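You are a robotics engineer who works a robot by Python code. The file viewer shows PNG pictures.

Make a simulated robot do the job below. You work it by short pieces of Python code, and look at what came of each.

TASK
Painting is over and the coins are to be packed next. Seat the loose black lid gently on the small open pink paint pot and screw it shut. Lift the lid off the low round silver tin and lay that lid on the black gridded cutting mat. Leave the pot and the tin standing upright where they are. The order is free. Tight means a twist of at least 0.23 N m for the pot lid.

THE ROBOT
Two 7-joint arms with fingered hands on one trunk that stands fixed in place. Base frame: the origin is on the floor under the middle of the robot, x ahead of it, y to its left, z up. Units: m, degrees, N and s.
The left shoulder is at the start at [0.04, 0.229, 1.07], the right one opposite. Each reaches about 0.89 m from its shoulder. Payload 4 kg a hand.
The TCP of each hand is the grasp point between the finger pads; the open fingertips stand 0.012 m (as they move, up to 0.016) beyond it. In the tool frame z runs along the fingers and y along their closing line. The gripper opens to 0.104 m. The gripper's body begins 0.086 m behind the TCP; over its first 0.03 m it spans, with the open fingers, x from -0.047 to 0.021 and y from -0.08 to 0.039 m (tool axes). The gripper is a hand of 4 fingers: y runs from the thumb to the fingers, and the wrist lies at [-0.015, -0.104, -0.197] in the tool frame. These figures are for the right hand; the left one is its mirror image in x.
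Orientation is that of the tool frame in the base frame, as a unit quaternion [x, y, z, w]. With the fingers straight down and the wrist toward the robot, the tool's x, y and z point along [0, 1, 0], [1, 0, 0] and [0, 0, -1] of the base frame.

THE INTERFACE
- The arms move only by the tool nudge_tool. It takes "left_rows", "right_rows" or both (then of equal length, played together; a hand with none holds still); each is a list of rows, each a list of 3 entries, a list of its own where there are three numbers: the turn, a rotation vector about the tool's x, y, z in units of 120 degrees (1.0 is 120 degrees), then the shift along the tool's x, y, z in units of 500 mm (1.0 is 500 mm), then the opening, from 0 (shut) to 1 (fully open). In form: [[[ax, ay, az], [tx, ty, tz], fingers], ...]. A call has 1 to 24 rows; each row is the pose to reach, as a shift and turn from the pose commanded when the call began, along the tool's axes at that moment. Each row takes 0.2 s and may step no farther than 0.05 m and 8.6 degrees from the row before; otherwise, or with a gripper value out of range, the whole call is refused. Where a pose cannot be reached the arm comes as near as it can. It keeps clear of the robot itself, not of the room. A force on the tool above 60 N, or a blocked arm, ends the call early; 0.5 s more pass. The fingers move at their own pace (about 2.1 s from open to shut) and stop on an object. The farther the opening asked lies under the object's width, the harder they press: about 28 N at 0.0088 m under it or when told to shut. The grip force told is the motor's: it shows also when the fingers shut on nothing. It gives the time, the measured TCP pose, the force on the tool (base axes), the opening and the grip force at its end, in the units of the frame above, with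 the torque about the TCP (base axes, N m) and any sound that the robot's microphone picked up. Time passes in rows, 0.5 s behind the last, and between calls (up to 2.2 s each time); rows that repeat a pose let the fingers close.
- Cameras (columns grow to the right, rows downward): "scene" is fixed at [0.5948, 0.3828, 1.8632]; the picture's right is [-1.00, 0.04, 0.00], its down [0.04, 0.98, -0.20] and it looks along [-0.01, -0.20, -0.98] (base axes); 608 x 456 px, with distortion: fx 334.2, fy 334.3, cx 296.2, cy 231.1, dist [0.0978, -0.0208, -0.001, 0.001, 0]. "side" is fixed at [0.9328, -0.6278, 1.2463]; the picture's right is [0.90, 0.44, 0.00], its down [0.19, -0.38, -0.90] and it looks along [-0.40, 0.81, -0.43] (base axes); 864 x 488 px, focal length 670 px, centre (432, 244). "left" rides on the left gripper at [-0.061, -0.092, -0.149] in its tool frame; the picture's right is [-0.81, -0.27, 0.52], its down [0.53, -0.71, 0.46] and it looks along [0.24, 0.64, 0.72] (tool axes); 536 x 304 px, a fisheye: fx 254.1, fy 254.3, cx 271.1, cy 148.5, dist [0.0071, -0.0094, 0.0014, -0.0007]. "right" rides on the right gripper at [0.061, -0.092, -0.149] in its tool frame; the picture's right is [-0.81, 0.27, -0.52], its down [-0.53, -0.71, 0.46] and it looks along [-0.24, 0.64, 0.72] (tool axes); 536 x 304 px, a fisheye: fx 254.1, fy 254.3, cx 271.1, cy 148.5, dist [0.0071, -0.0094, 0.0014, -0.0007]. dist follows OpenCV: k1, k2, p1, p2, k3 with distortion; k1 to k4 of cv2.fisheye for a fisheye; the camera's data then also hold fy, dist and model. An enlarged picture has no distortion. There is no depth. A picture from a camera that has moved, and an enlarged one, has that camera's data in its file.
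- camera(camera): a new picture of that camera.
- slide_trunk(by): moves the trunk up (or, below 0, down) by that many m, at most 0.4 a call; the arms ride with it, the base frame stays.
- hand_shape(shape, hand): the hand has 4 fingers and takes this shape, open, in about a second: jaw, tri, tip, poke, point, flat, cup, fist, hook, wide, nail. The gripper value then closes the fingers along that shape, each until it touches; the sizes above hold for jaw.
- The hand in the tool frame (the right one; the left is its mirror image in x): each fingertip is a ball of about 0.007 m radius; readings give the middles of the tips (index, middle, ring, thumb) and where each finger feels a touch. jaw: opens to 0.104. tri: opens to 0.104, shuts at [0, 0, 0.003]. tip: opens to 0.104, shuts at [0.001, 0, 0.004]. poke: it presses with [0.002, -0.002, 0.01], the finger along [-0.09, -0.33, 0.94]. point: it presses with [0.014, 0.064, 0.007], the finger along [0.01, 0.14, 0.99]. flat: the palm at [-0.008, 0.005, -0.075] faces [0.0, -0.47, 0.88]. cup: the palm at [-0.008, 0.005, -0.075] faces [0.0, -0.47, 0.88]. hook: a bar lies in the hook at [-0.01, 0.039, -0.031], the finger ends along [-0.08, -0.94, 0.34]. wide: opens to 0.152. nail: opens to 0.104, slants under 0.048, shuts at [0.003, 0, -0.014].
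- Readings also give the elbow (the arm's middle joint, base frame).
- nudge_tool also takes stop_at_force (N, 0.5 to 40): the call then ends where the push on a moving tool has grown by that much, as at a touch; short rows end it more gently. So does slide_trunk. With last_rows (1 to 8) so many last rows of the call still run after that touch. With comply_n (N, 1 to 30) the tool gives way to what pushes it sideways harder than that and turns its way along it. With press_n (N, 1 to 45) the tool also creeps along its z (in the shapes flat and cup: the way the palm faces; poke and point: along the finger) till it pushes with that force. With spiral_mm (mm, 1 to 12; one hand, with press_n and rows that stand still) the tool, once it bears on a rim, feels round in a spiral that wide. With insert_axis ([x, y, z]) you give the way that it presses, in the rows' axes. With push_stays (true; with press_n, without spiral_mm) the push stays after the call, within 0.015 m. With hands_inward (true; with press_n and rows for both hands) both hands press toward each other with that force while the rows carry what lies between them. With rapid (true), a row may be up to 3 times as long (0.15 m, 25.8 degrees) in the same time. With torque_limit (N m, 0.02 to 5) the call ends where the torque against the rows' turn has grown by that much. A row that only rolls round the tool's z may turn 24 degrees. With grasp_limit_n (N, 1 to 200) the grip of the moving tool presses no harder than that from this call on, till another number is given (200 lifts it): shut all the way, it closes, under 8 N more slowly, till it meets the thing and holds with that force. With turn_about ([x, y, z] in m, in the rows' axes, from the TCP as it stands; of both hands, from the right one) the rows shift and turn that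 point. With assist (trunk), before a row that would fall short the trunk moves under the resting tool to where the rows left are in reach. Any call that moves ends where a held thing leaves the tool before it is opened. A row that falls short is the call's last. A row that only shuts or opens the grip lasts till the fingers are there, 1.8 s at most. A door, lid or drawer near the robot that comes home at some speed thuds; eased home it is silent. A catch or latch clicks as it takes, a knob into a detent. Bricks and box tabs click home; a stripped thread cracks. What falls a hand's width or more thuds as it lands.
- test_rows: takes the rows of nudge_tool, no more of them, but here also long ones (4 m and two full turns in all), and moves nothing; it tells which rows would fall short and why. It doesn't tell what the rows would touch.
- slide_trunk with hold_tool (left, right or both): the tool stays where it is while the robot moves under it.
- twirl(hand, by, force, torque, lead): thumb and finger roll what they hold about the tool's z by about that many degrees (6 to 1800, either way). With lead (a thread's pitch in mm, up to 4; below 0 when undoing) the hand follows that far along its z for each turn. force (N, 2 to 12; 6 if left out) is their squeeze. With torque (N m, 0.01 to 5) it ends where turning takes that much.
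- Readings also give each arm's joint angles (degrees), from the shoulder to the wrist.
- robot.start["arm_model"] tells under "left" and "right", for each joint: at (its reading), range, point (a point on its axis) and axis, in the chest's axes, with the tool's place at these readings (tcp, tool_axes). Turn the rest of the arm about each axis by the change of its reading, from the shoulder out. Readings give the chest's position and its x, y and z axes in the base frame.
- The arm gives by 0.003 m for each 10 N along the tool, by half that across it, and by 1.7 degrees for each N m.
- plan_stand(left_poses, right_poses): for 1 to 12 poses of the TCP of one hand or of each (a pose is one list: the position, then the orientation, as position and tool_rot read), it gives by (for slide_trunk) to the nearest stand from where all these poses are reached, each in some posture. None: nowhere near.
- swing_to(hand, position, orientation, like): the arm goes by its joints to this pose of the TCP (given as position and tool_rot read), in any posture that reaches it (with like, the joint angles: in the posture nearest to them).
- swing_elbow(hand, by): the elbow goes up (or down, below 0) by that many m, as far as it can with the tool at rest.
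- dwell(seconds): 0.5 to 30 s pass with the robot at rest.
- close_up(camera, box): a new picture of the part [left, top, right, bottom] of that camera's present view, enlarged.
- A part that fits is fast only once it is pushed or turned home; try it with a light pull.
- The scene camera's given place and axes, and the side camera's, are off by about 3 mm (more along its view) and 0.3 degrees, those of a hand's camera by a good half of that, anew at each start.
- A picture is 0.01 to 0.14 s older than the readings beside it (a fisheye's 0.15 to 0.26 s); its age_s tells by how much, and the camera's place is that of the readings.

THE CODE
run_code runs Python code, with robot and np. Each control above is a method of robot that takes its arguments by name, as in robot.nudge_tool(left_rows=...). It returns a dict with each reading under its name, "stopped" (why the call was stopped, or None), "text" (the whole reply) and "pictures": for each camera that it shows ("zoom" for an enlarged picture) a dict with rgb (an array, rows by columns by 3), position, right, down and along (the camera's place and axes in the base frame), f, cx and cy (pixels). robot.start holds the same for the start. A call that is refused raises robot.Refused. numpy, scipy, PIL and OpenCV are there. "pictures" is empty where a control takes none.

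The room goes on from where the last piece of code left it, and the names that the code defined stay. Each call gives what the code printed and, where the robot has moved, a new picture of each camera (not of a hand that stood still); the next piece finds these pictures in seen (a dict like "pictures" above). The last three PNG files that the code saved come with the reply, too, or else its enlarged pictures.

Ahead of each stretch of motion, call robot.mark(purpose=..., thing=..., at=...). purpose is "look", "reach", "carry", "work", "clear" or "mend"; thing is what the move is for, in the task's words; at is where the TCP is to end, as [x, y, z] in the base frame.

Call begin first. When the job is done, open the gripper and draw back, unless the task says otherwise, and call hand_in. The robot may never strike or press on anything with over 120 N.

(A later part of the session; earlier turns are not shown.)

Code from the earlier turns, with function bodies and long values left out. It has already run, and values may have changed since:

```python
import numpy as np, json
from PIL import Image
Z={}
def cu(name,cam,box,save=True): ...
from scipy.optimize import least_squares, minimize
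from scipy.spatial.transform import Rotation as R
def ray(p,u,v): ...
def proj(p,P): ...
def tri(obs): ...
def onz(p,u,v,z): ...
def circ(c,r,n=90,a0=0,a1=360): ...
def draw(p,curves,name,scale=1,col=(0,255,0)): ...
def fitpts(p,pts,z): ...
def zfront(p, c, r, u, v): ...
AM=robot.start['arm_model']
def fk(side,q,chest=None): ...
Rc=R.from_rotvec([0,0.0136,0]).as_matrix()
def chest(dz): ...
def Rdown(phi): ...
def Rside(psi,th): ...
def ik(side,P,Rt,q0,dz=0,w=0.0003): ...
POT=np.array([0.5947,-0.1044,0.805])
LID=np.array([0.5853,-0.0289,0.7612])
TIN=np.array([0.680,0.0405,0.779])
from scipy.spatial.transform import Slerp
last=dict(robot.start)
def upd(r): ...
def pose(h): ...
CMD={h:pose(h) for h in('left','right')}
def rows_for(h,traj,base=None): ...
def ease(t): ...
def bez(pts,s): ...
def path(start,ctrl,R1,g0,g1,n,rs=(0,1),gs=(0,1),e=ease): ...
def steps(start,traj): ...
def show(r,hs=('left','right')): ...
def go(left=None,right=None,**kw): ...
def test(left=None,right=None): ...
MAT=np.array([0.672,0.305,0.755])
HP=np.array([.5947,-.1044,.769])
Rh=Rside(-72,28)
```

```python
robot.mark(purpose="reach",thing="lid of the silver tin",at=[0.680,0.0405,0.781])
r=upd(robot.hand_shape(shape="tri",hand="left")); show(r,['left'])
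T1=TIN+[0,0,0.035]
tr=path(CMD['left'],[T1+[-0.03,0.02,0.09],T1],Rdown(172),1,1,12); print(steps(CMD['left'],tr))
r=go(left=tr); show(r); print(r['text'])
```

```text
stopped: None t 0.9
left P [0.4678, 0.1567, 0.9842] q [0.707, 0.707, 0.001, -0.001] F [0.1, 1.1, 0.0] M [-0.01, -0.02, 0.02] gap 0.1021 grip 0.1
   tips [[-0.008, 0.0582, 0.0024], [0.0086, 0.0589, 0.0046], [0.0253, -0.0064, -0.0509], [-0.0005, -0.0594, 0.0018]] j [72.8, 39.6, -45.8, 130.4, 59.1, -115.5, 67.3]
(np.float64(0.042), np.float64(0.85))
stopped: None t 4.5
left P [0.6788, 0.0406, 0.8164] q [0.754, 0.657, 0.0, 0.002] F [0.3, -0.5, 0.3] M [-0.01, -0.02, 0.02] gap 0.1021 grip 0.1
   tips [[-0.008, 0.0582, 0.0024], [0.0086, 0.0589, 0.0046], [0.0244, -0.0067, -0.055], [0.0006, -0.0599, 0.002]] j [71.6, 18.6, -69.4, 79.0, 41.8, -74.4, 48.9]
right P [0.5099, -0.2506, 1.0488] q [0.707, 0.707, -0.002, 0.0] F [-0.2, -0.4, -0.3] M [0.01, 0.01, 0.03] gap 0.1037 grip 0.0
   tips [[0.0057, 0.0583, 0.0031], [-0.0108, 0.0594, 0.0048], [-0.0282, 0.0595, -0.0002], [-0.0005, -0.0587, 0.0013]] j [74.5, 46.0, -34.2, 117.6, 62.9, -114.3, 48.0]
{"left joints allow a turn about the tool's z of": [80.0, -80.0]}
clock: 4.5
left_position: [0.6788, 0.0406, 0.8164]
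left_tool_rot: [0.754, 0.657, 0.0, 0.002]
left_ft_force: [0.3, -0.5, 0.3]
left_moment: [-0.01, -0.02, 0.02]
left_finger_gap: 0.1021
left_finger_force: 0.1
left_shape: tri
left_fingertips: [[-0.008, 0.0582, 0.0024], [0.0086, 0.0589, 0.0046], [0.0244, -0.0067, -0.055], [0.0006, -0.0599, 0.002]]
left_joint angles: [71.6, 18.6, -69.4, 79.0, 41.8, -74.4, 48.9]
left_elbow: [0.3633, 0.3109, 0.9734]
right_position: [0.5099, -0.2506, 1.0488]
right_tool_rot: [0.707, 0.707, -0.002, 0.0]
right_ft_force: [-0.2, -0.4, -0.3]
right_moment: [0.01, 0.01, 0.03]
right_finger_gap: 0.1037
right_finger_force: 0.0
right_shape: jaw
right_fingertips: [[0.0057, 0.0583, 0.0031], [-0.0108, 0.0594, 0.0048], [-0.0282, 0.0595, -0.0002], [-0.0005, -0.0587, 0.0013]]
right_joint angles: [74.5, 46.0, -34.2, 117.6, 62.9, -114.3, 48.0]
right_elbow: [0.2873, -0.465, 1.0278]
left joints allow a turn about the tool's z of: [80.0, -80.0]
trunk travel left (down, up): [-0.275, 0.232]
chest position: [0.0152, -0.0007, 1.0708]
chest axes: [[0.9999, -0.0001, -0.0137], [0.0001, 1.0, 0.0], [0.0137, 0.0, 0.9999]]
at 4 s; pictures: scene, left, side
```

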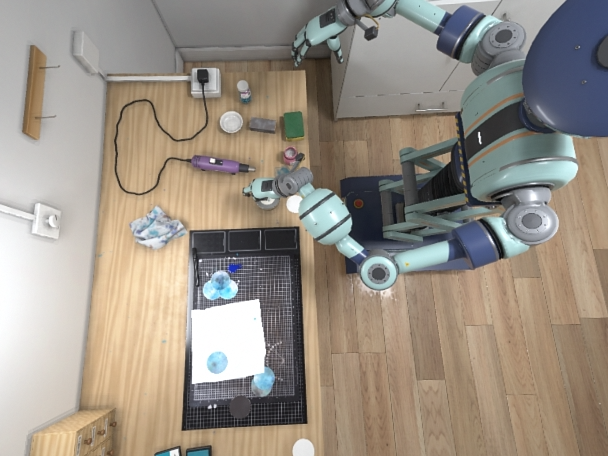

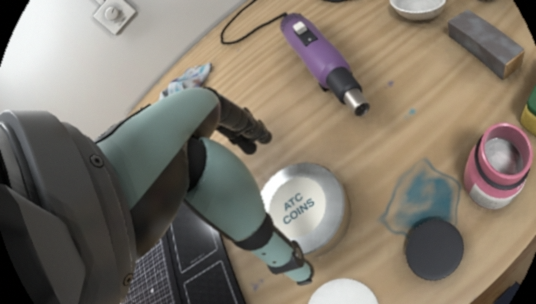

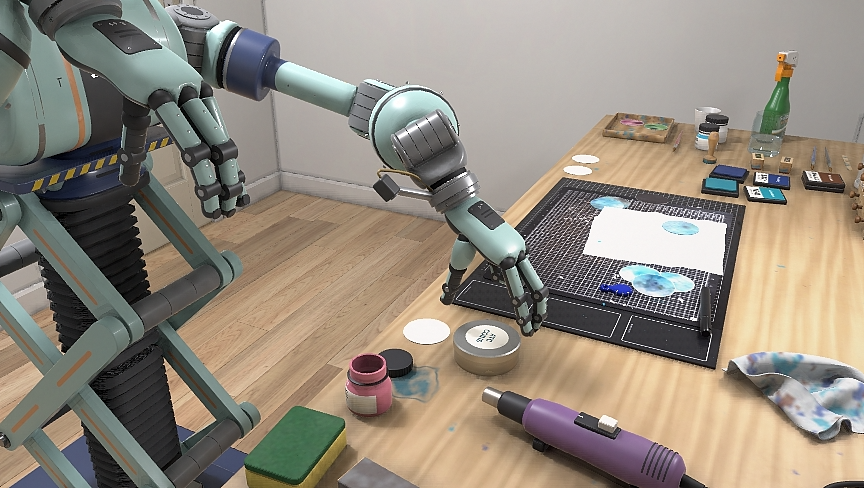

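```python
def tips(h):
    P,Rt=pose(h); return np.array(last[h+'_fingertips'])@Rt.T+P
def ball(p,c,r=0.007,n=24):
    t=np.linspace(0,2*np.pi,n,endpoint=False); return c+r*(np.outer(np.cos(t),p['right'])+np.outer(np.sin(t),p['down']))
p=cu('a0','side',[410,230,590,380],save=False); draw(p,[ball(p,c) for c in tips('left')]+[circ(TIN,.0425)],'a')
p=cu('b0','left',[230,110,390,290],save=False); draw(p,[ball(p,c) for c in tips('left')]+[circ(TIN,.0425),circ(TIN+[-.0007,.002,0],.027)],'b',2)
p=cu('c0','left',[390,110,536,290],save=False); draw(p,[circ(POT,.0205),circ(LID,.023)],'c',2)
```

```text
a0 (488, 864, 3) 2181.0 210.8 45.5
b0 (536, 536, 3) 635.0 144.3 104.2
c0 (536, 536, 3) 223.5 56.6 56.6
at 4 s; pictures: a.png, b.png, c.png
```

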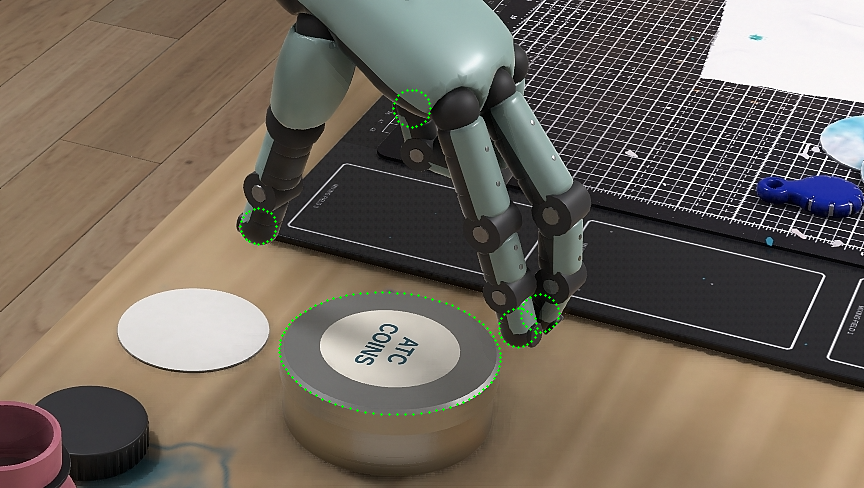

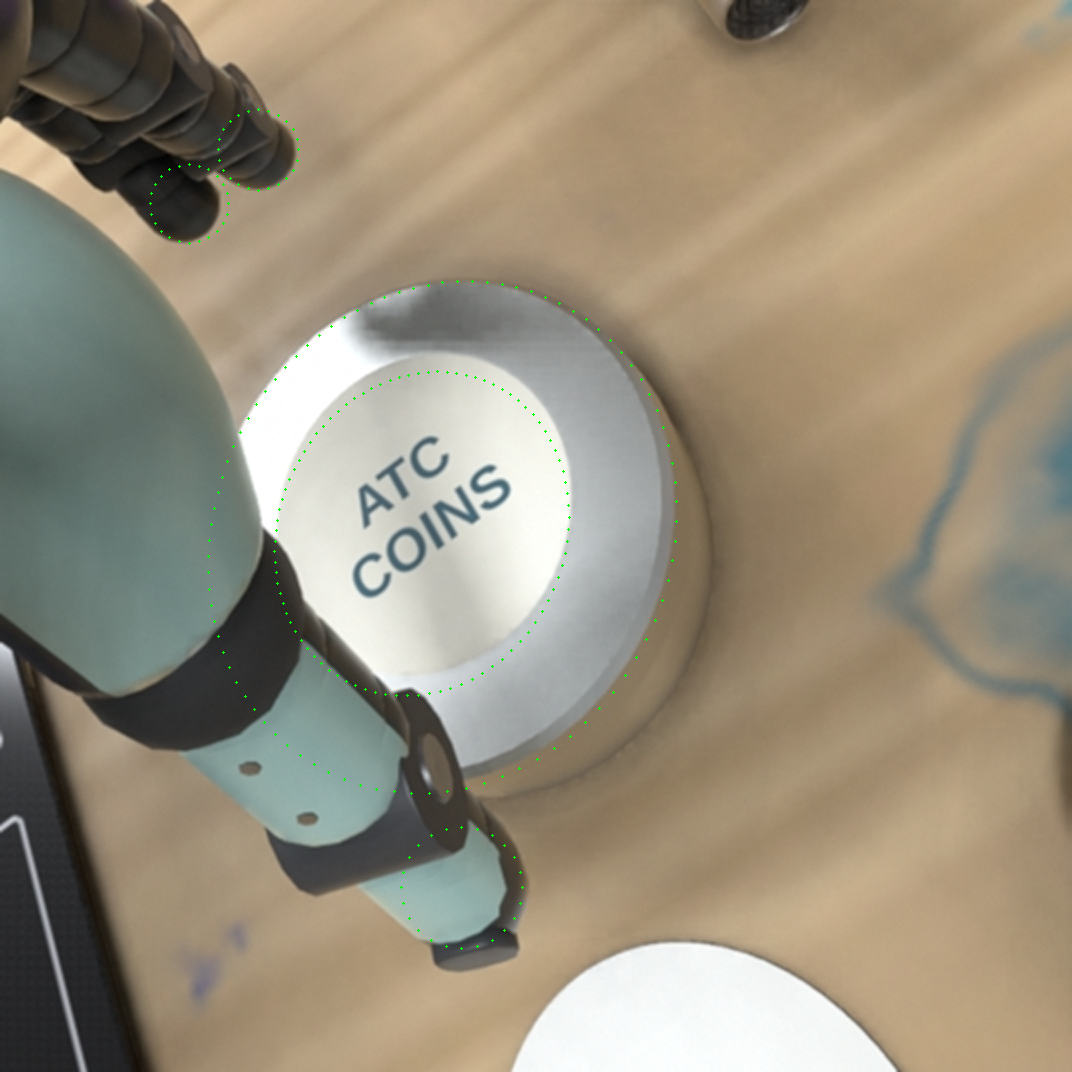

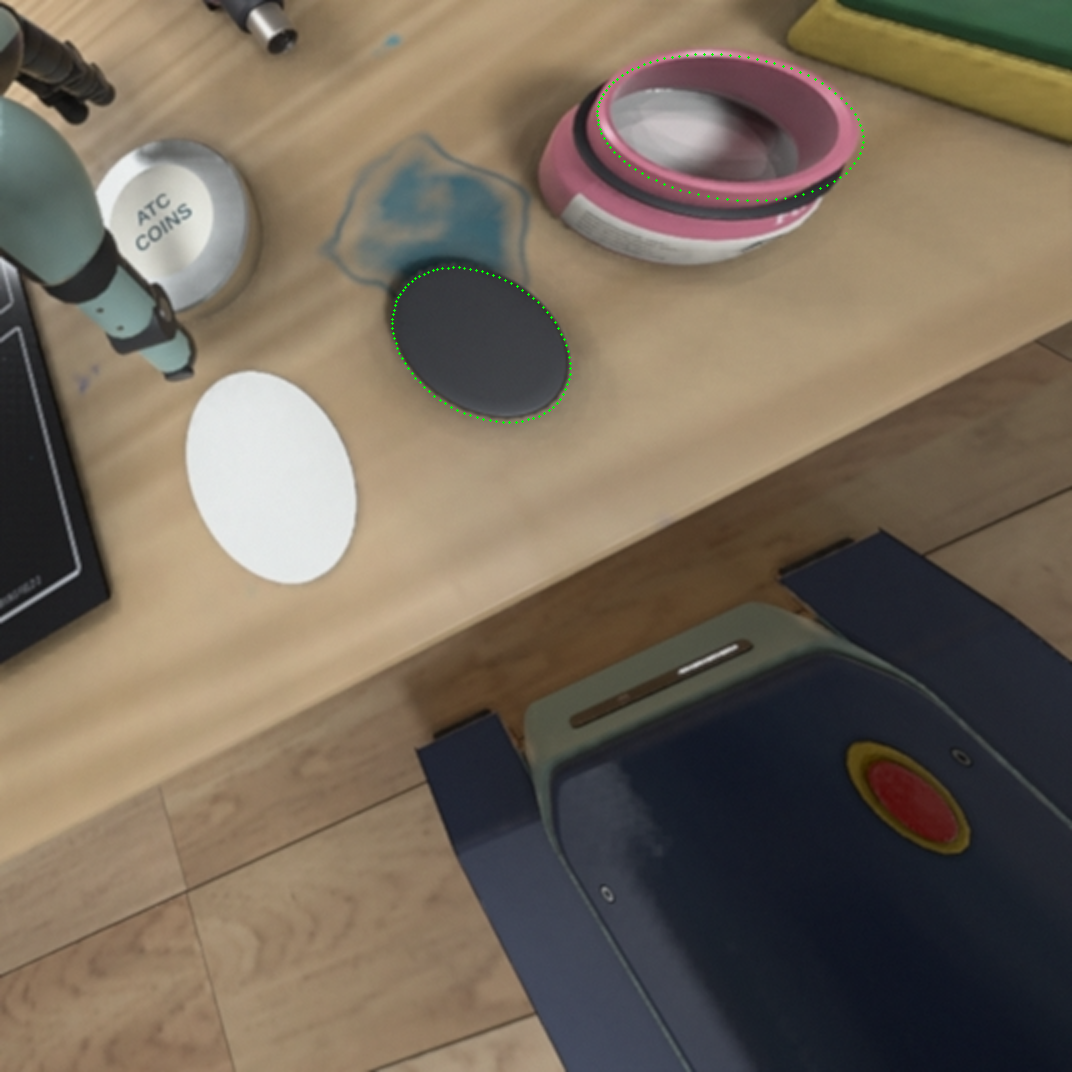

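```python
CMD['left']=pose('left')
G=np.array([0.6803,0.0405,0.780])
tr=path(CMD['left'],[G],Rdown(172),1,0.95,4)
tr+= [(G,Rdown(172),0.0)]
r=go(left=tr,grasp_limit_n=10); show(r,['left']); print(tips('left'))
p=cu('a0','side',[410,270,570,385],save=False); draw(p,[ball(p,c) for c in tips('left')],'a')
```

```text
stopped: None t 6.7
left P [0.6788, 0.0423, 0.7807] q [0.754, 0.657, 0.0, 0.001] F [0.1, 1.0, -0.6] M [0.01, 0.06, -0.01] gap 0.0824 grip 9.6
   tips [[-0.0091, 0.0475, 0.0042], [0.0097, 0.0469, 0.0036], [0.0244, -0.0068, -0.056], [0.0005, -0.0518, 0.0026]] j [68.5, 18.3, -70.2, 77.4, 39.2, -71.1, 49.2]
{'left_touch': [[-0.0067, 0.0426, 0.0041], [0.0084, 0.0417, 0.0039], None, [0.0012, -0.0446, 0.002]], "left joints allow a turn about the tool's z of": [80.0, -80.0]}
[[0.72461332 0.02677923 0.77658358]
 [0.72659087 0.04548536 0.77715798]
 [0.67532943 0.0674854  0.83665758]
 [0.6275592  0.04987986 0.77802125]]
a0 (488, 864, 3) 2844.8 185.9 -110.3
at 7 s; pictures: scene, left, side, a.png
```

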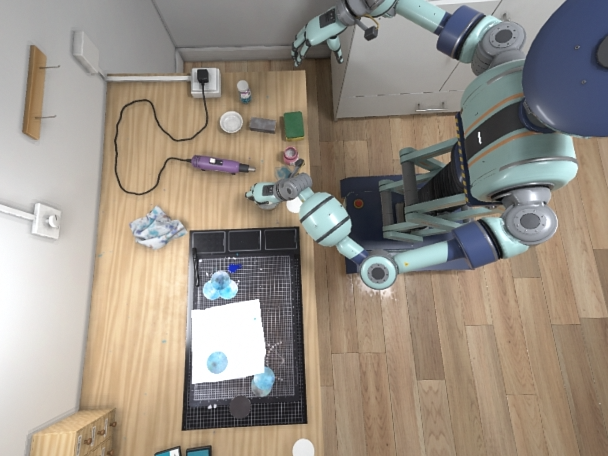

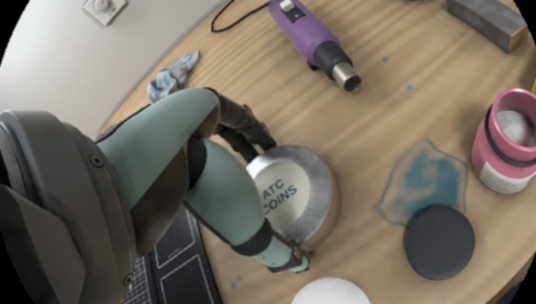

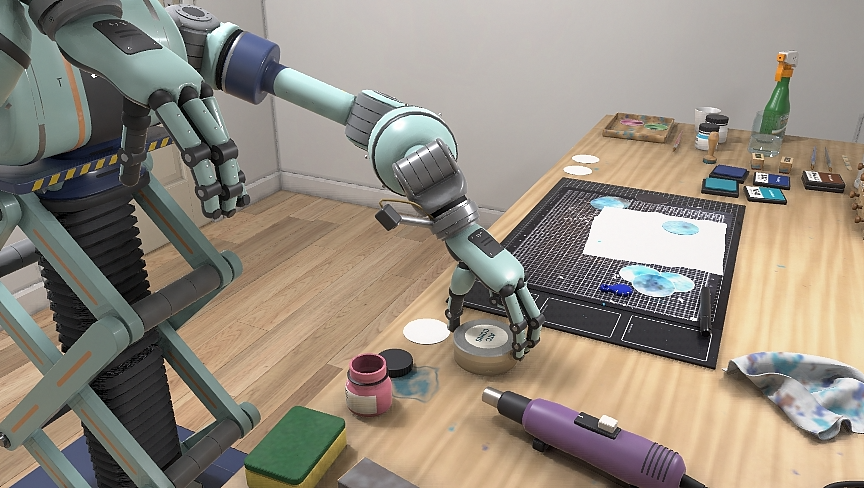

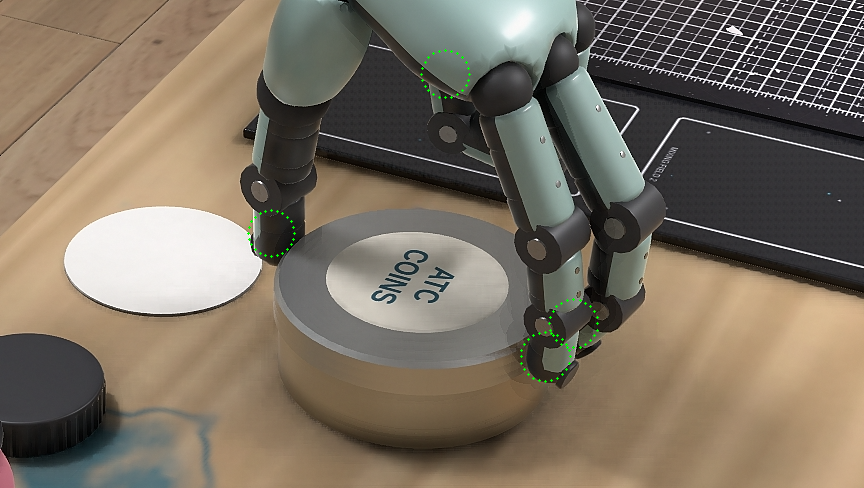

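```python
robot.mark(purpose="carry",thing="lid of the silver tin",at=[0.672,0.305,0.767])
before=robot.close_up(camera='side',box=[415,305,559,387])['pictures']['zoom']
G0=CMD['left'][0].copy()
tr=[(G0+[0,0,d],Rdown(172),0) for d in (0.002,0.004,0.006)]
r=go(left=tr); show(r,['left'])
after=robot.close_up(camera='side',box=[415,305,559,387])['pictures']['zoom']
Image.fromarray(np.vstack([before['rgb'],after['rgb']])).save('a.png')
```

```text
stopped: None t 8.0
left P [0.6795, 0.0415, 0.7847] q [0.754, 0.657, 0.0, 0.001] F [0.1, 0.3, -1.1] M [-0.01, -0.02, 0.0] gap 0.0831 grip 9.8
   tips [[-0.0091, 0.0475, 0.0042], [0.0097, 0.0469, 0.0036], [0.0249, -0.0049, -0.0663], [-0.0008, -0.0483, 0.0029]] j [68.9, 18.3, -70.0, 77.4, 39.6, -71.6, 48.9]
{'left_touch': [[-0.0069, 0.0448, 0.0045], [0.0095, 0.0423, 0.0046], None, [0.0015, -0.0443, 0.0015]], "left joints allow a turn about the tool's z of": [80.0, -80.0]}
at 8 s; pictures: scene, left, side, a.png
```

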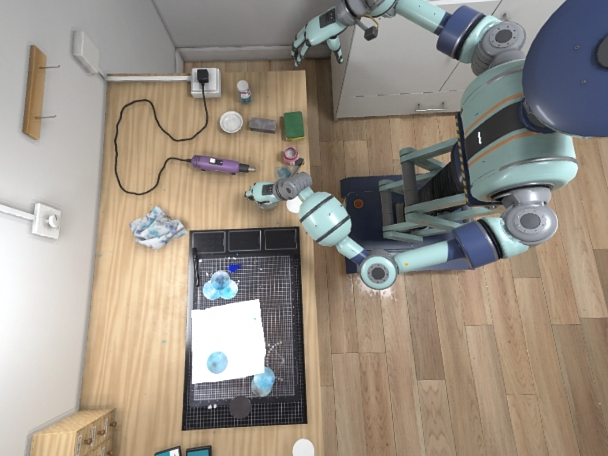

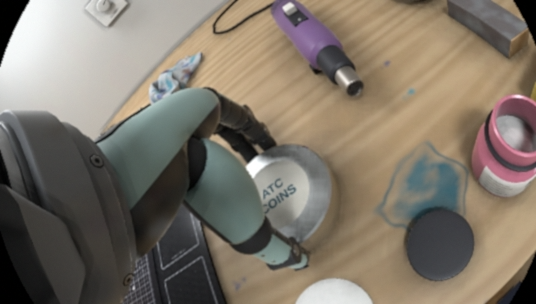

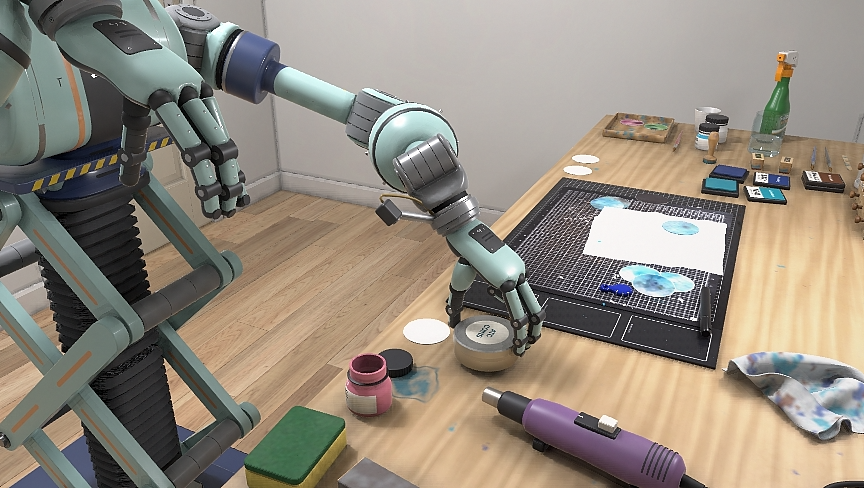

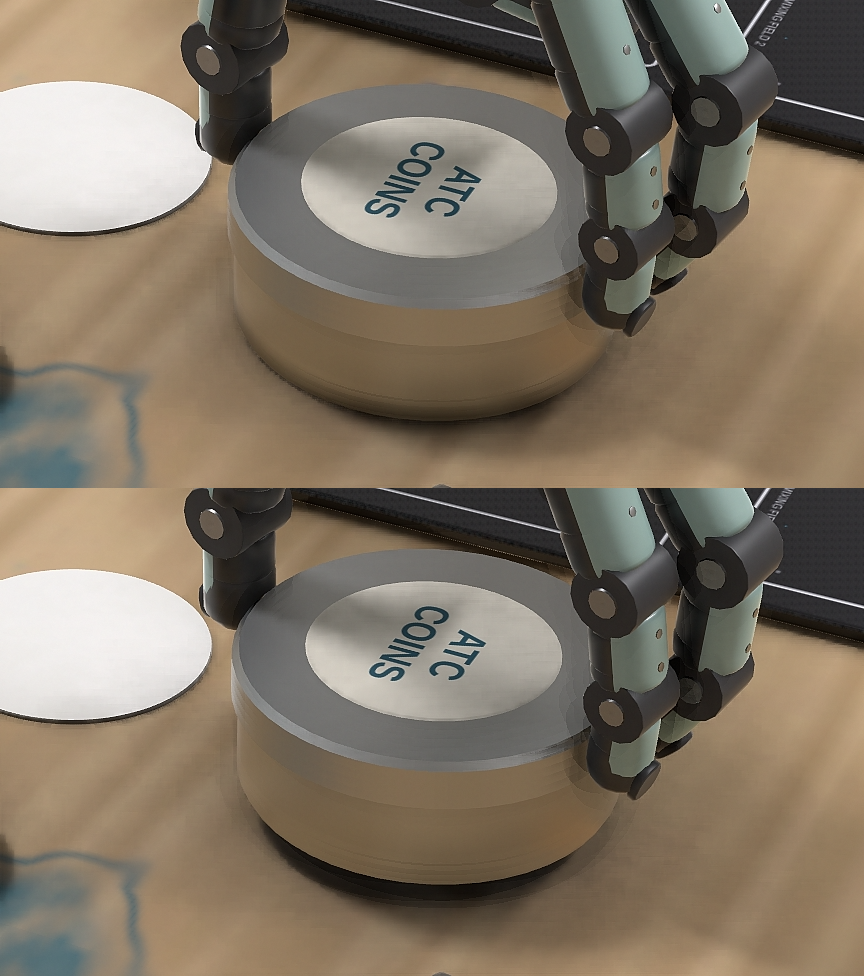

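```python
robot.mark(purpose="mend",thing="silver tin (it rose with its lid)",at=[0.680,0.0405,0.780])
tr=[(G0+[0,0,d],Rdown(172),0) for d in (0.0035,0.0012,0.0)]
r=go(left=tr); show(r,['left'])
robot.mark(purpose="reach",thing="body of the silver tin, to hold it down",at=[0.678,0.028,0.763])
r=upd(robot.hand_shape(shape="tip",hand="right")); show(r,['right'])
cu('rh_side','side',[90,60,290,230]); cu('rh_scene','scene',[280,0,390,80]); cu('tin_s','side',[415,305,559,387])
```

```text
stopped: None t 9.7
left P [0.6779, 0.0431, 0.7785] q [0.754, 0.657, 0.0, 0.002] F [-0.5, -1.0, 2.5] M [-0.04, -0.02, 0.0] gap 0.0832 grip 9.9
   tips [[-0.0091, 0.0475, 0.0042], [0.0097, 0.0469, 0.0036], [0.0249, -0.0049, -0.0663], [-0.0008, -0.0483, 0.0029]] j [68.3, 18.3, -70.1, 77.4, 39.1, -71.0, 49.1]
{'left_touch': [[-0.0068, 0.0436, 0.0044], [0.0087, 0.0417, 0.0034], None, [0.0, -0.0436, 0.0021]], "left joints allow a turn about the tool's z of": [80.0, -80.0]}
stopped: None t 10.6
right P [0.5098, -0.25, 1.0498] q [0.708, 0.706, -0.001, 0.001] F [0.0, -0.2, -0.1] M [-0.01, -0.03, 0.0] gap 0.0978 grip 0.1
   tips [[-0.0005, 0.0579, 0.0023], [-0.0092, -0.0035, -0.043], [-0.0253, -0.0075, -0.0525], [-0.0005, -0.0587, 0.0013]] j [74.5, 46.0, -34.2, 117.6, 62.9, -114.3, 48.0]
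{'left_touch': [[-0.0068, 0.0439, 0.0039], [0.0086, 0.042, 0.004], None, [-0.0004, -0.0438, 0.0018]]}
rh_side (488, 864, 3) 1924.4 1126.7 528.2
rh_scene (454, 608, 3) 1893.9 90.2 1264.0
tin_s (488, 864, 3) 3989.6 104.7 -363.0
at 13 s; pictures: scene, right, left, side, rh_side.png, rh_scene.png, tin_s.png
```

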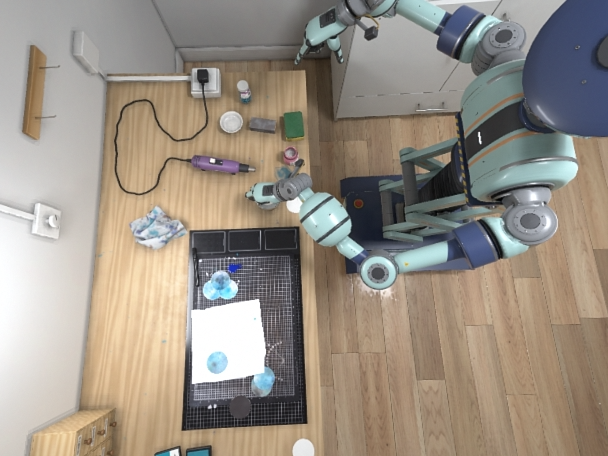

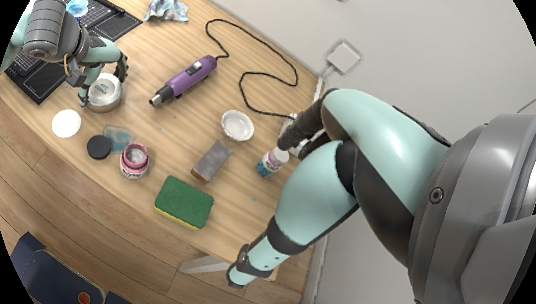

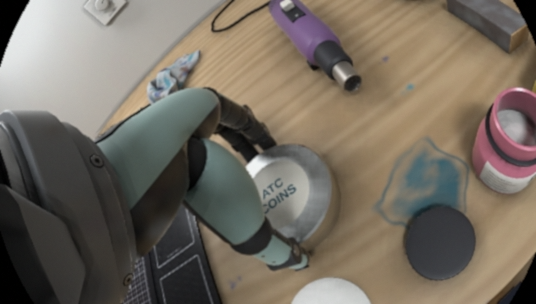

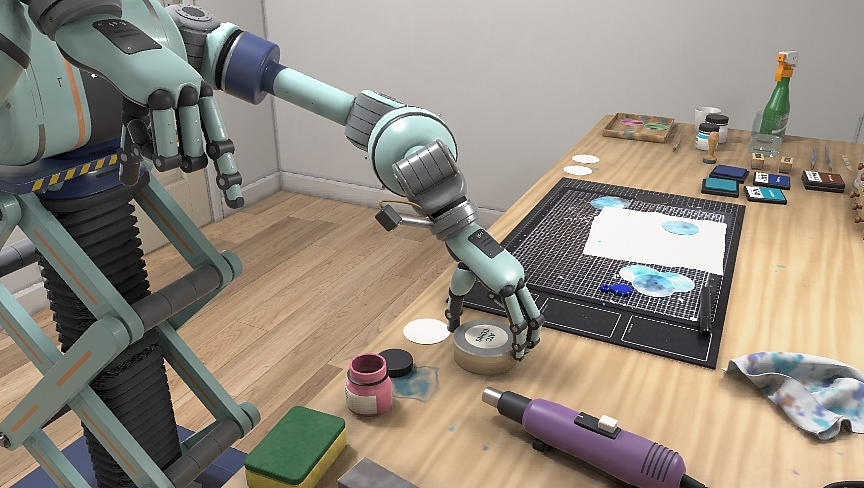

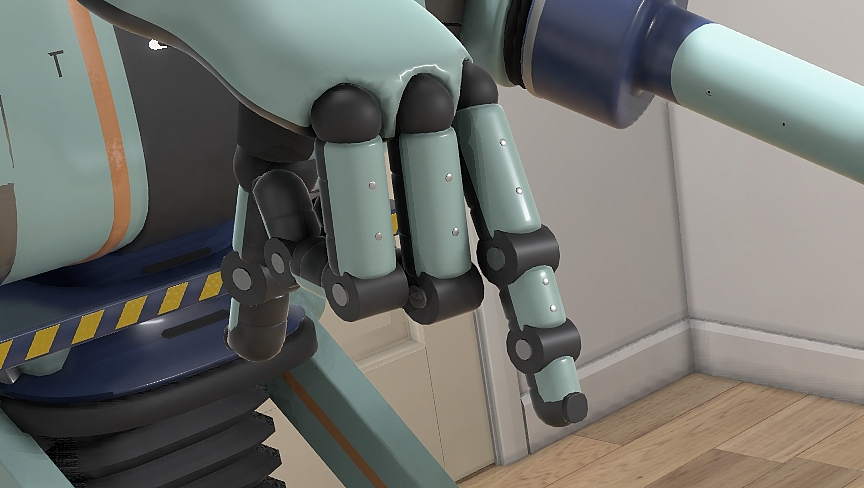

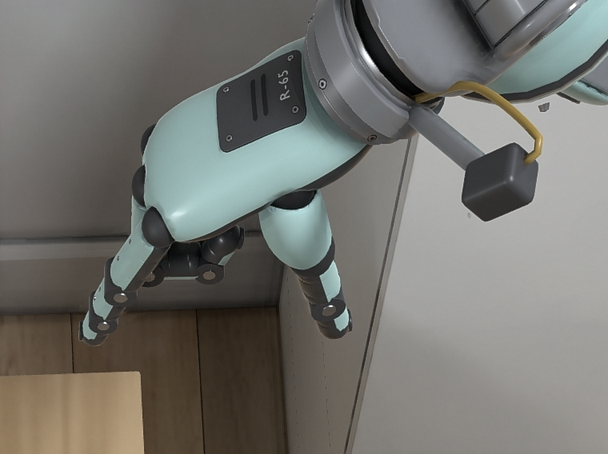

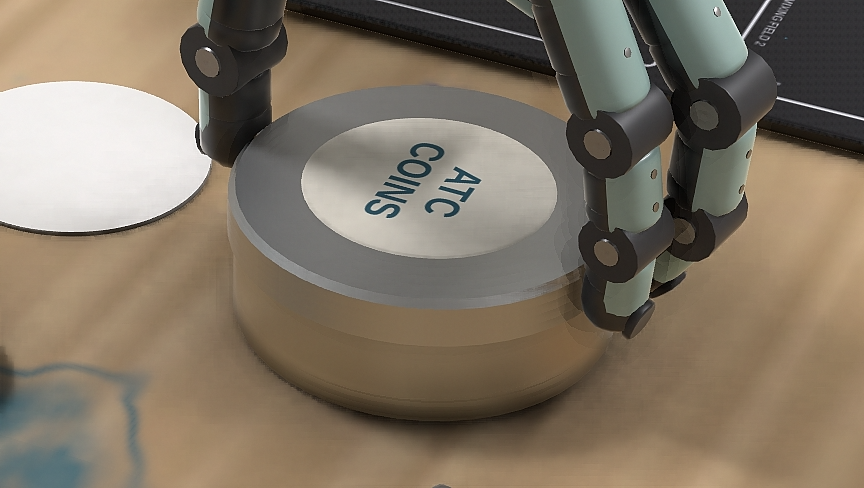

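```python
PR,RR=np.array([0.5100,-0.2503,1.0493]),pose('right')[1]
def tool(X): return np.round(RR.T@(X-PR),4)
A,B=Z['rh_side'],Z['rh_scene']
for n,a,b in [('iMCP',(474,88),(157,227)),('iPIP',(518,255),(120,292)),('iDIP',(543,343),(102,322)),('itip',(553,400),(92,335)),('mPIP',(443,292),(155,268)),('mMCP',(426,102),(143,183)),('rMCP',(346,112),(152,138)),('tIP',(258,272),(330,305)),('ttip',(256,333),(335,325)),('tMCP',(268,160),(312,255))]:
    X,e=tri([(A,*a),(B,*b)]); print(n,tool(X),e)
def onx(p,u,v,x):
    o,d=ray(p,u,v); o=RR.T@(o-PR); d=RR.T@d; return np.round(o+d*(x-o[0])/d[0],4)
print('rPIP',onx(A,362,288,-.030),'rDIP',onx(A,297,254,-.027),'rtip',onx(A,282,197,-.0253))
print('mDIP',onx(B,208,268,-.009),'mtip',onx(B,230,242,-.009),'tbase',onx(B,290,200,0),'cam',onx(B,500,182,.061),'flange',onx(B,365,75,-.015))
print('scale side px/mm',A['f']/((PR-A['position'])@A['along'])/1000,'scene',B['f']/((PR+[0,0,.1]-B['position'])@B['along'])/1000)
cu('lh_r','right',[0,0,150,130]); cu('lh_side','side',[350,70,580,380]); cu('lh_scene','scene',[230,140,370,260])
```

```text
iMCP [ 0.0148  0.0314 -0.0807] [0.0005, 0.0005]
iPIP [ 0.0101  0.0458 -0.0362] [0.0023, 0.0023]
iDIP [ 0.0073  0.0537 -0.0125] [0.0025, 0.0025]
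itip [0.0031 0.0585 0.0022] [0.0024, 0.0024]
mPIP [-0.0063  0.0299 -0.0288] [0.0002, 0.0002]
mMCP [-0.0074  0.0366 -0.0817] [0.0009, 0.0009]
rMCP [-0.0295  0.0317 -0.0831] [0.0009, 0.0009]
tIP [ 0.0059 -0.0551 -0.0179] [0.0023, 0.0023]
ttip [ 0.0033 -0.0594  0.0008] [0.0014, 0.0014]
tMCP [ 0.0068 -0.0425 -0.0531] [0.0025, 0.0025]
rPIP [-0.03    0.0258 -0.0363] rDIP [-0.027  -0.     -0.0412] rtip [-0.0253 -0.0037 -0.0561]
mDIP [-0.009   0.0045 -0.0241] mtip [-0.009  -0.0048 -0.0408] tbase [ 0.     -0.0287 -0.0766] cam [ 0.061  -0.1018 -0.1543] flange [-0.015  -0.0558 -0.1288]
scale side px/mm 3.44062588925447 scene 2.292353185938215
lh_r (536, 536, 3) 259.4 556.2 556.2
lh_side (488, 864, 3) 1055.3 380.1 273.9
lh_scene (454, 608, 3) 1273.8 289.8 344.1
at 17 s; pictures: lh_r.png, lh_side.png, lh_scene.png
```

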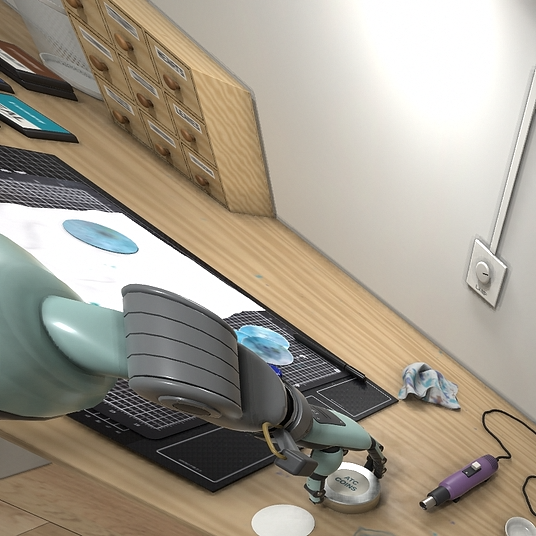

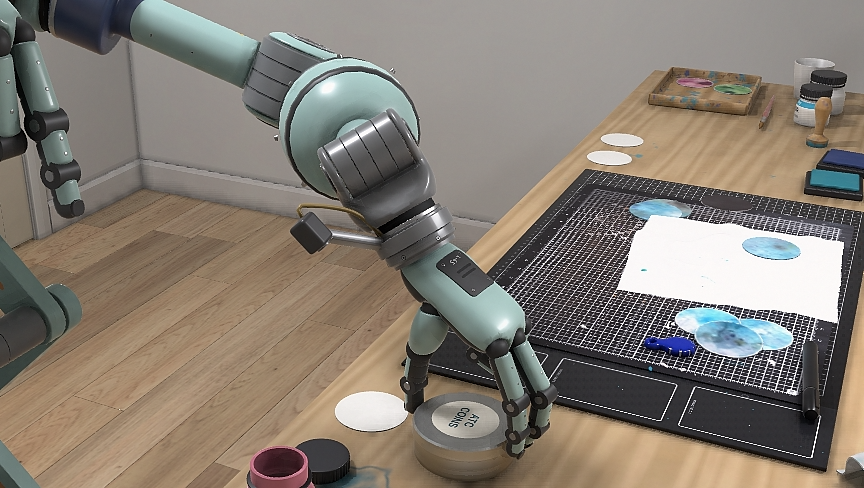

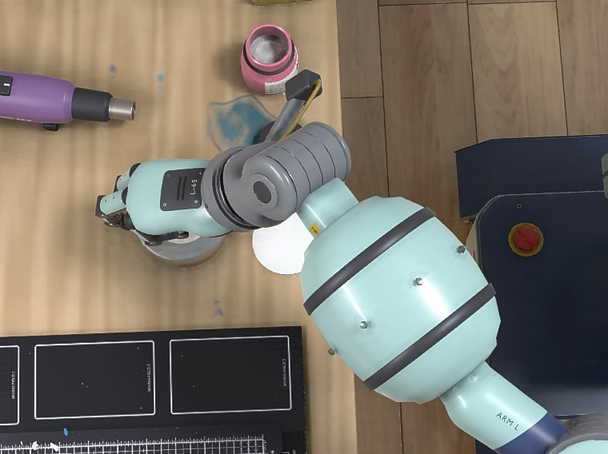

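```python
print('gun tip',tri([(Z['z1'],622,350),(Z['z2'],146,167),(Z['z3'],446,228),(Z['l_all'],161,165)]))
print('gun neck',tri([(Z['z1'],690,378),(Z['z2'],113,165),(Z['z3'],466,216),(Z['l_all'],150,148)]))
print('gun body',tri([(Z['z1'],795,425),(Z['z2'],65,158),(Z['z3'],489,201),(Z['l_all'],135,122)]))
for z in (0.779,): print('tin now',fitpts(Z['tin_s'],[(229,186),(424,84),(436,309),(300,277),(520,103)],z))
rr=robot.camera(camera='side'); print(rr['text'][:600])
def handcaps(side,shape,half=0.048):
    C={}
    def fing(n,m,p,d,t,r=.0085): C[n+'1']=(m,p,.0095); C[n+'2']=(p,d,r); C[n+'3']=(d,t,.0075)
    k=(0.058-half)
    xi={'tip':0.0,'tri':0.009}[shape]
    fing('i',(.013,.031,-.081),(.004+xi*.6,.046-k*.45,-.036),(.002+xi*.8,.054-k*.75,-.012),(xi,half,.003))
    if shape=='tip': fing('m',(-.008,.036,-.082),(-.008,.030,-.029),(-.009,.005,-.025),(-.009,-.0035,-.043))
    else: fing('m',(-.008,.036,-.082),(-.009,.054-k*.45,-.036),(-.009,.059-k*.75,-.012),(-.009,half,.004))
    fing('r',(-.030,.032,-.083),(-.030,.026,-.036),(-.027,0,-.040),(-.025,-.006,-.054))
    C['t1']=((.003,-.027,-.085),(.004,-.042+k*.3,-.053),.0145); C['t2']=((.004,-.042+k*.3,-.053),(.002,-.055+k*.7,-.018),.0095); C['t3']=((.002,-.055+k*.7,-.018),(0,-half,.002),.008)
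    for j,x in enumerate((.009,-.011,-.032)): C['p%d'%j]=((x,.022,-.087),(x*.8-.004,-.045,-.118),.015)
    C['fl']=((-.015,-.060,-.134),(-.015,-.104,-.197),.036)
    C['wr']=((-.015,-.104,-.197),(-.015,-.104,-.1971),.048)
    C['cam']=((.064,-.098,-.156),(.064,-.098,-.1561),.019); C['arm']=((.015,-.075,-.15),(.064,-.098,-.156),.007)
    s=np.array([1 if side=='right' else -1,1,1])
    return {n:(np.array(a)*s,np.array(b)*s,r) for n,(a,b,r) in C.items()}
def spheres(C,P,Rt,n=7):
    pts=[];rs=[];nm=[]
    for k,(a,b,r) in C.items():
        for t in np.linspace(0,1,n): pts.append(P+Rt@(a*(1-t)+b*t)); rs.append(r); nm.append(k)
    return np.array(pts),np.array(rs),np.array(nm)
def dcyl(pts,c,r,z0,z1):
    dr=np.linalg.norm(pts[:,:2]-np.array(c)[:2],axis=1)-r; dz=np.maximum(z0-pts[:,2],pts[:,2]-z1)
    return np.where((dr>0)|(dz>0),np.hypot(np.maximum(dr,0),np.maximum(dz,0)),np.maximum(dr,dz))
def dseg(pts,a,b,r):
    a,b=np.array(a),np.array(b); t=np.clip((pts-a)@(b-a)/((b-a)@(b-a)),0,1); return np.linalg.norm(pts-a-np.outer(t,b-a),axis=1)-r
def RsideR(psi,th): return Rside(psi,th)@np.diag([-1,-1,1.])
def mn(d,nm): i=np.argmin(d); return '%s %.1f'%(nm[i],d[i]*1000)
def hh(Sa,Sb):
    D=np.linalg.norm(Sa[0][:,None]-Sb[0][None],axis=2)-Sa[1][:,None]-Sb[1][None]; i,j=np.unravel_index(np.argmin(D),D.shape); return '%s-%s %.1f'%(Sa[2][i],Sb[2][j],D[i,j]*1000)
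TC=np.array([0.6792,0.0415])
def holdpose(psi,th,dl,zt=0.762):
    Rt=RsideR(psi,th); h=np.array([np.cos(np.radians(psi)),np.sin(np.radians(psi))]); return np.r_[TC-dl*h,zt]-Rt@np.array([0,0,.003]),Rt
for phi in (172,160):
  SL=spheres(handcaps('left','tri'),np.array([0.679,0.042,0.780]),Rdown(phi))
  for dpsi in (-4,4,10):
    for th in (40,45,50):
        psi=phi-90+dpsi
        P,Rt=holdpose(psi,th,0.026); S=spheres(handcaps('right','tip',.042),P,Rt); pts,rs,nm=S
        m=np.array([n[0] in 'mrp' for n in nm])
        print(phi,psi,th,'| hands',hh(S,SL),'| pot',mn(dcyl(pts,POT,.0225,.75,.805)-rs,nm),'| gun',mn(dseg(pts,[.728,-.064,.772],[.77,-.068,.772],.013)-rs,nm),'| table',mn((pts[:,2]-rs-.75)[m],nm[m]),'| tin',mn((dcyl(pts,TC,.0425,.75,.79)-rs)[m],nm[m]))
```

```text
gun tip (array([ 0.72073426, -0.06014573,  0.77649479]), [0.0013, 0.0012, 0.0024, 0.0022])
gun neck (array([ 0.74363299, -0.06414026,  0.77677543]), [0.0013, 0.0029, 0.0036, 0.0016])
gun body (array([ 0.77660002, -0.07051796,  0.77756179]), [0.0005, 0.0036, 0.0022, 0.0032])
tin now (array([0.6792, 0.0411, 0.0425]), np.float64(0.0007))
taken
172 78 40 | hands cam-cam 5.2 | pot p2 -2.8 | gun r1 18.8 | table r1 4.6 | tin m2 2.5
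172 78 45 | hands cam-cam -9.5 | pot p2 7.4 | gun r1 20.2 | table r1 8.9 | tin m2 1.4
172 78 50 | hands cam-cam -23.1 | pot p2 17.4 | gun r1 21.9 | table r1 13.1 | tin m2 0.1
172 86 40 | hands i3-i3 6.2 | pot fl -2.4 | gun r1 6.4 | table r1 4.6 | tin m2 2.5
172 86 45 | hands cam-cam 2.4 | pot fl 7.3 | gun r1 9.3 | table r1 8.9 | tin m2 1.4
172 86 50 | hands cam-cam -12.4 | pot fl 16.8 | gun r1 12.7 | table r1 13.1 | tin m2 0.1
172 92 40 | hands i3-i3 2.4 | pot fl -1.7 | gun r1 -1.5 | table r1 4.6 | tin m2 2.5
172 92 45 | hands i3-i3 1.9 | pot fl 8.1 | gun r1 3.5 | table r1 8.9 | tin m2 1.4
172 92 50 | hands cam-cam -1.2 | pot fl 17.6 | gun r1 8.0 | table r1 13.1 | tin m2 0.1
160 66 40 | hands cam-cam 5.1 | pot p2 0.9 | gun i1 34.4 | table r1 4.6 | tin m2 2.5
160 66 45 | hands cam-cam -9.6 | pot p2 9.0 | gun i1 36.3 | table r1 8.9 | tin m2 1.4
160 66 50 | hands cam-cam -23.2 | pot p2 18.4 | gun i1 38.2 | table r1 13.1 | tin m2 0.1
160 74 40 | hands i3-i3 6.1 | pot p2 -3.4 | gun r1 25.3 | table r1 4.6 | tin m2 2.5
160 74 45 | hands cam-cam 2.3 | pot p2 6.8 | gun r1 26.1 | table r1 8.9 | tin m2 1.4
160 74 50 | hands cam-cam -12.4 | pot p2 17.1 | gun r1 27.3 | table r1 13.1 | tin m2 0.1
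160 80 40 | hands i3-i3 2.3 | pot p2 -2.8 | gun r1 15.6 | table r1 4.6 | tin m2 2.5
160 80 45 | hands i3-i3 1.9 | pot fl 7.3 | gun r1 17.3 | table r1 8.9 | tin m2 1.4
160 80 50 | hands cam-cam -1.2 | pot fl 17.3 | gun r1 19.4 | table r1 13.1 | tin m2 0.1
at 19 s; pictures: none, as the robot has not moved
```

```python
def Rlean(phi,lean):  # left hand, body leaning to its ring-finger side
    return Rdown(phi)@R.from_rotvec([0,-np.radians(lean),0]).as_matrix()
phi=165; RL=Rlean(phi,16); print('z',RL[:,2])
hL=np.array([np.cos(np.radians(phi-90)),np.sin(np.radians(phi-90))])
PL=np.r_[TC-0.003*hL,0.7762]-RL@np.array([0,0,.003]); print(PL)
SL=spheres(handcaps('left','tri'),PL,RL)
def clr(P,Rt,half=.042,SL=SL):
    S=spheres(handcaps('right','tip',half),P,Rt); pts,rs,nm=S; m=np.array([n[0] in 'mrp' for n in nm])
    return '| hands '+hh(S,SL)+' | pot '+mn(dcyl(pts,POT,.0225,.75,.805)-rs,nm)+' | gun '+mn(np.minimum(dseg(pts,[.728,-.061,.7765],[.745,-.064,.7765],.009),dseg(pts,[.755,-.066,.7765],[.80,-.073,.7765],.017))-rs,nm)+' | table '+mn((pts[:,2]-rs-.75)[m],nm[m])+' | tin '+mn((dcyl(pts,TC,.0425,.75,.79)-rs)[m],nm[m])
for psi in (68,72,76):
    for th in (45,48):
        print(psi,th,clr(*holdpose(psi,th,0.0265)))
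PH,RH=holdpose(71,47,0.0265); print(PH)
PRE=PH-0.03*RH[:,2]+[0,0,0.008]
CMD['right']=(np.array([0.5100,-0.2503,1.0493]),pose('right')[1])
n=16
trR=path(CMD['right'],[PRE+[-0.03,-0.06,0.12],PRE],RH,1,1,n); print(steps(CMD['right'],trR))
trL=[(CMD['left'][0],CMD['left'][1],0.94)]*6+path(CMD['left'],[PL],RL,.94,.94,n-6)
for (P,Rt,g),(P2,R2,_) in zip(trR[6:],trL[6:]): print(np.round(P,3),clr(P,Rt,.058,spheres(handcaps('left','tri',.054),P2,R2)))
test(left=trL+[trL[-1]]+[(PL+[0,0,.015],RL,.94)],right=trR+[(PH,RH,1)]*2)
```

```text
z [-0.0713402  -0.26624524 -0.9612617 ]
[0.67863756 0.03940096 0.77908379]
68 45 | hands t3-t3 8.2 | pot p2 7.8 | gun i1 35.5 | table r1 8.9 | tin m2 1.9
68 48 | hands t3-t3 8.1 | pot p2 13.5 | gun i1 36.7 | table r1 11.4 | tin m2 1.2
72 45 | hands i3-i3 9.8 | pot p2 6.8 | gun r1 31.8 | table r1 8.9 | tin m2 1.9
72 48 | hands i3-i3 9.7 | pot p2 13.1 | gun r1 32.0 | table r1 11.4 | tin m2 1.2
76 45 | hands i3-i3 7.0 | pot p2 6.6 | gun r1 25.7 | table r1 8.9 | tin m2 1.9
76 48 | hands i3-i3 6.8 | pot p2 12.7 | gun r1 26.1 | table r1 11.4 | tin m2 1.2
[0.66990633 0.01450923 0.76419406]
(np.float64(0.0397), np.float64(3.75))
[ 0.594 -0.121  0.943] | hands t3-cam 86.3 | pot t3 131.0 | gun i3 177.7 | table m2 205.6 | tin m1 224.0
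[ 0.61  -0.096  0.918] | hands t3-cam 63.8 | pot t3 103.7 | gun i3 142.6 | table m2 179.6 | tin m2 186.8
[ 0.624 -0.073  0.893] | hands t2-cam 51.4 | pot t3 81.2 | gun i3 110.3 | table m2 153.7 | tin m2 150.9
[ 0.636 -0.054  0.87 ] | hands t1-cam 48.4 | pot t3 67.1 | gun i3 82.2 | table r1 128.4 | tin m2 118.3
[ 0.645 -0.038  0.848] | hands t1-cam 54.1 | pot r2 59.0 | gun i3 59.5 | table r1 104.4 | tin m2 89.8
[ 0.652 -0.025  0.83 ] | hands cam-cam 43.5 | pot r2 46.8 | gun i3 43.0 | table r1 83.3 | tin m2 66.3
[ 0.658 -0.016  0.814] | hands cam-cam 36.0 | pot r2 42.4 | gun i3 33.1 | table r1 65.9 | tin m2 48.0
[ 0.661 -0.01   0.803] | hands i3-i2 32.4 | pot r3 39.9 | gun i3 28.6 | table r1 52.7 | tin m2 35.4
[ 0.663 -0.006  0.796] | hands i3-i3 28.1 | pot p2 33.1 | gun i3 27.2 | table r1 44.2 | tin m2 28.2
[ 0.663 -0.005  0.794] | hands i3-i3 26.4 | pot p2 28.7 | gun i3 26.6 | table r1 40.5 | tin m2 25.9
every row is in reach
left fingertips at the last pose, as now bent (base frame): [[0.722, 0.019, 0.792], [0.725, 0.036, 0.787], [0.685, 0.083, 0.85], [0.63, 0.053, 0.79]]
right fingertips at the last pose, as now bent (base frame): [[0.724, -0.002, 0.764], [0.652, -0.02, 0.793], [0.644, -0.035, 0.788], [0.612, 0.036, 0.764]]
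at 21 s; pictures: scene, side
```

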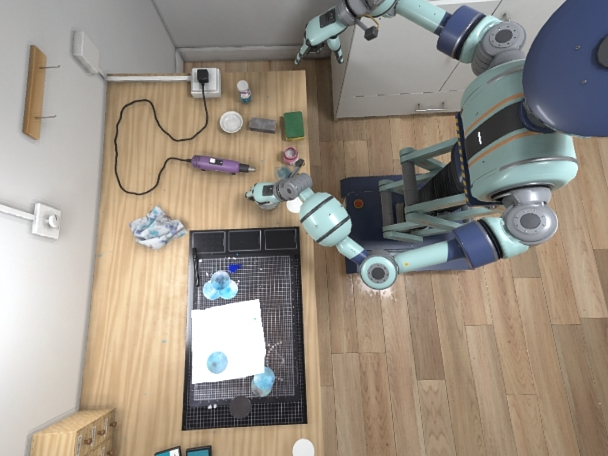

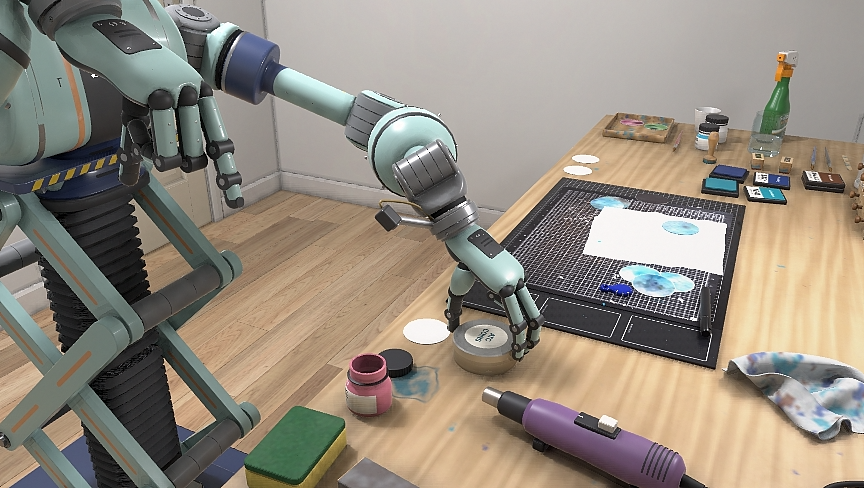

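```python
robot.mark(purpose="reach",thing="body of the silver tin, to hold it down",at=PH.round(4).tolist())
trR=path(CMD['right'],[PRE+[-0.03,-0.06,0.12],PRE],RH,1,0.84,16,gs=(0.3,1))
trL=[(CMD['left'][0],CMD['left'][1],0.94)]*5+path(CMD['left'],[PL],RL,.94,.94,8)+[(PL,RL,.94)]*3
r=go(left=trL,right=trR); show(r); print(tips('left')); print(tips('right'))
p=cu('a0','side',[340,230,600,420],save=False); draw(p,[ball(p,c) for c in tips('left')]+[ball(p,c) for c in tips('right')],'a')
p=cu('b0','right',[130,60,330,260],save=False); draw(p,[ball(p,c) for c in tips('right')]+[circ([*TC,.779],.0425)],'b',2)
p=cu('c0','left',[220,100,420,300],save=False); draw(p,[ball(p,c) for c in tips('left')]+[circ([*TC,.779],.0425)],'c',2)
```

```text
stopped: None t 26.4
left P [0.6783, 0.042, 0.7772] q [0.787, 0.602, -0.109, 0.084] F [-0.1, 0.2, -0.2] M [-0.04, 0.01, 0.0] gap 0.0962 grip 0.3
   tips [[-0.0085, 0.0563, 0.0036], [0.0095, 0.0554, 0.0038], [0.0249, -0.0072, -0.0558], [-0.0001, -0.0555, 0.0018]] j [64.2, 23.1, -63.6, 75.9, 54.9, -58.4, 37.1]
right P [0.6621, -0.0034, 0.7958] q [0.758, 0.54, 0.299, -0.211] F [0.6, 0.3, -0.2] M [-0.03, -0.02, 0.03] gap 0.087 grip 0.1
   tips [[-0.0001, 0.0513, 0.004], [-0.0091, -0.0042, -0.0471], [-0.0251, -0.0074, -0.0543], [-0.0002, -0.0513, 0.0029]] j [48.4, 22.5, -53.3, 93.6, 22.9, -58.8, 90.7]
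{"left joints allow a turn about the tool's z of": [60.0, -90.0], "right joints allow a turn about the tool's z of": [120.0, -130.0]}
[[0.7302443  0.01843102 0.77610771]
 [0.73389687 0.0353282  0.77100924]
 [0.68155178 0.0816953  0.82409562]
 [0.62458092 0.0559523  0.77544102]]
[[ 0.71144273 -0.01771523  0.79295932]
 [ 0.64535011 -0.03859712  0.82407479]
 [ 0.63689517 -0.05325429  0.81843905]
 [ 0.61424101  0.01514242  0.79338432]]
a0 (488, 864, 3) 1721.8 334.4 36.0
b0 (536, 536, 3) 572.4 387.3 233.0
c0 (536, 536, 3) 532.3 123.5 116.4
at 26 s; pictures: scene, right, left, side, a.png, b.png, c.png
```

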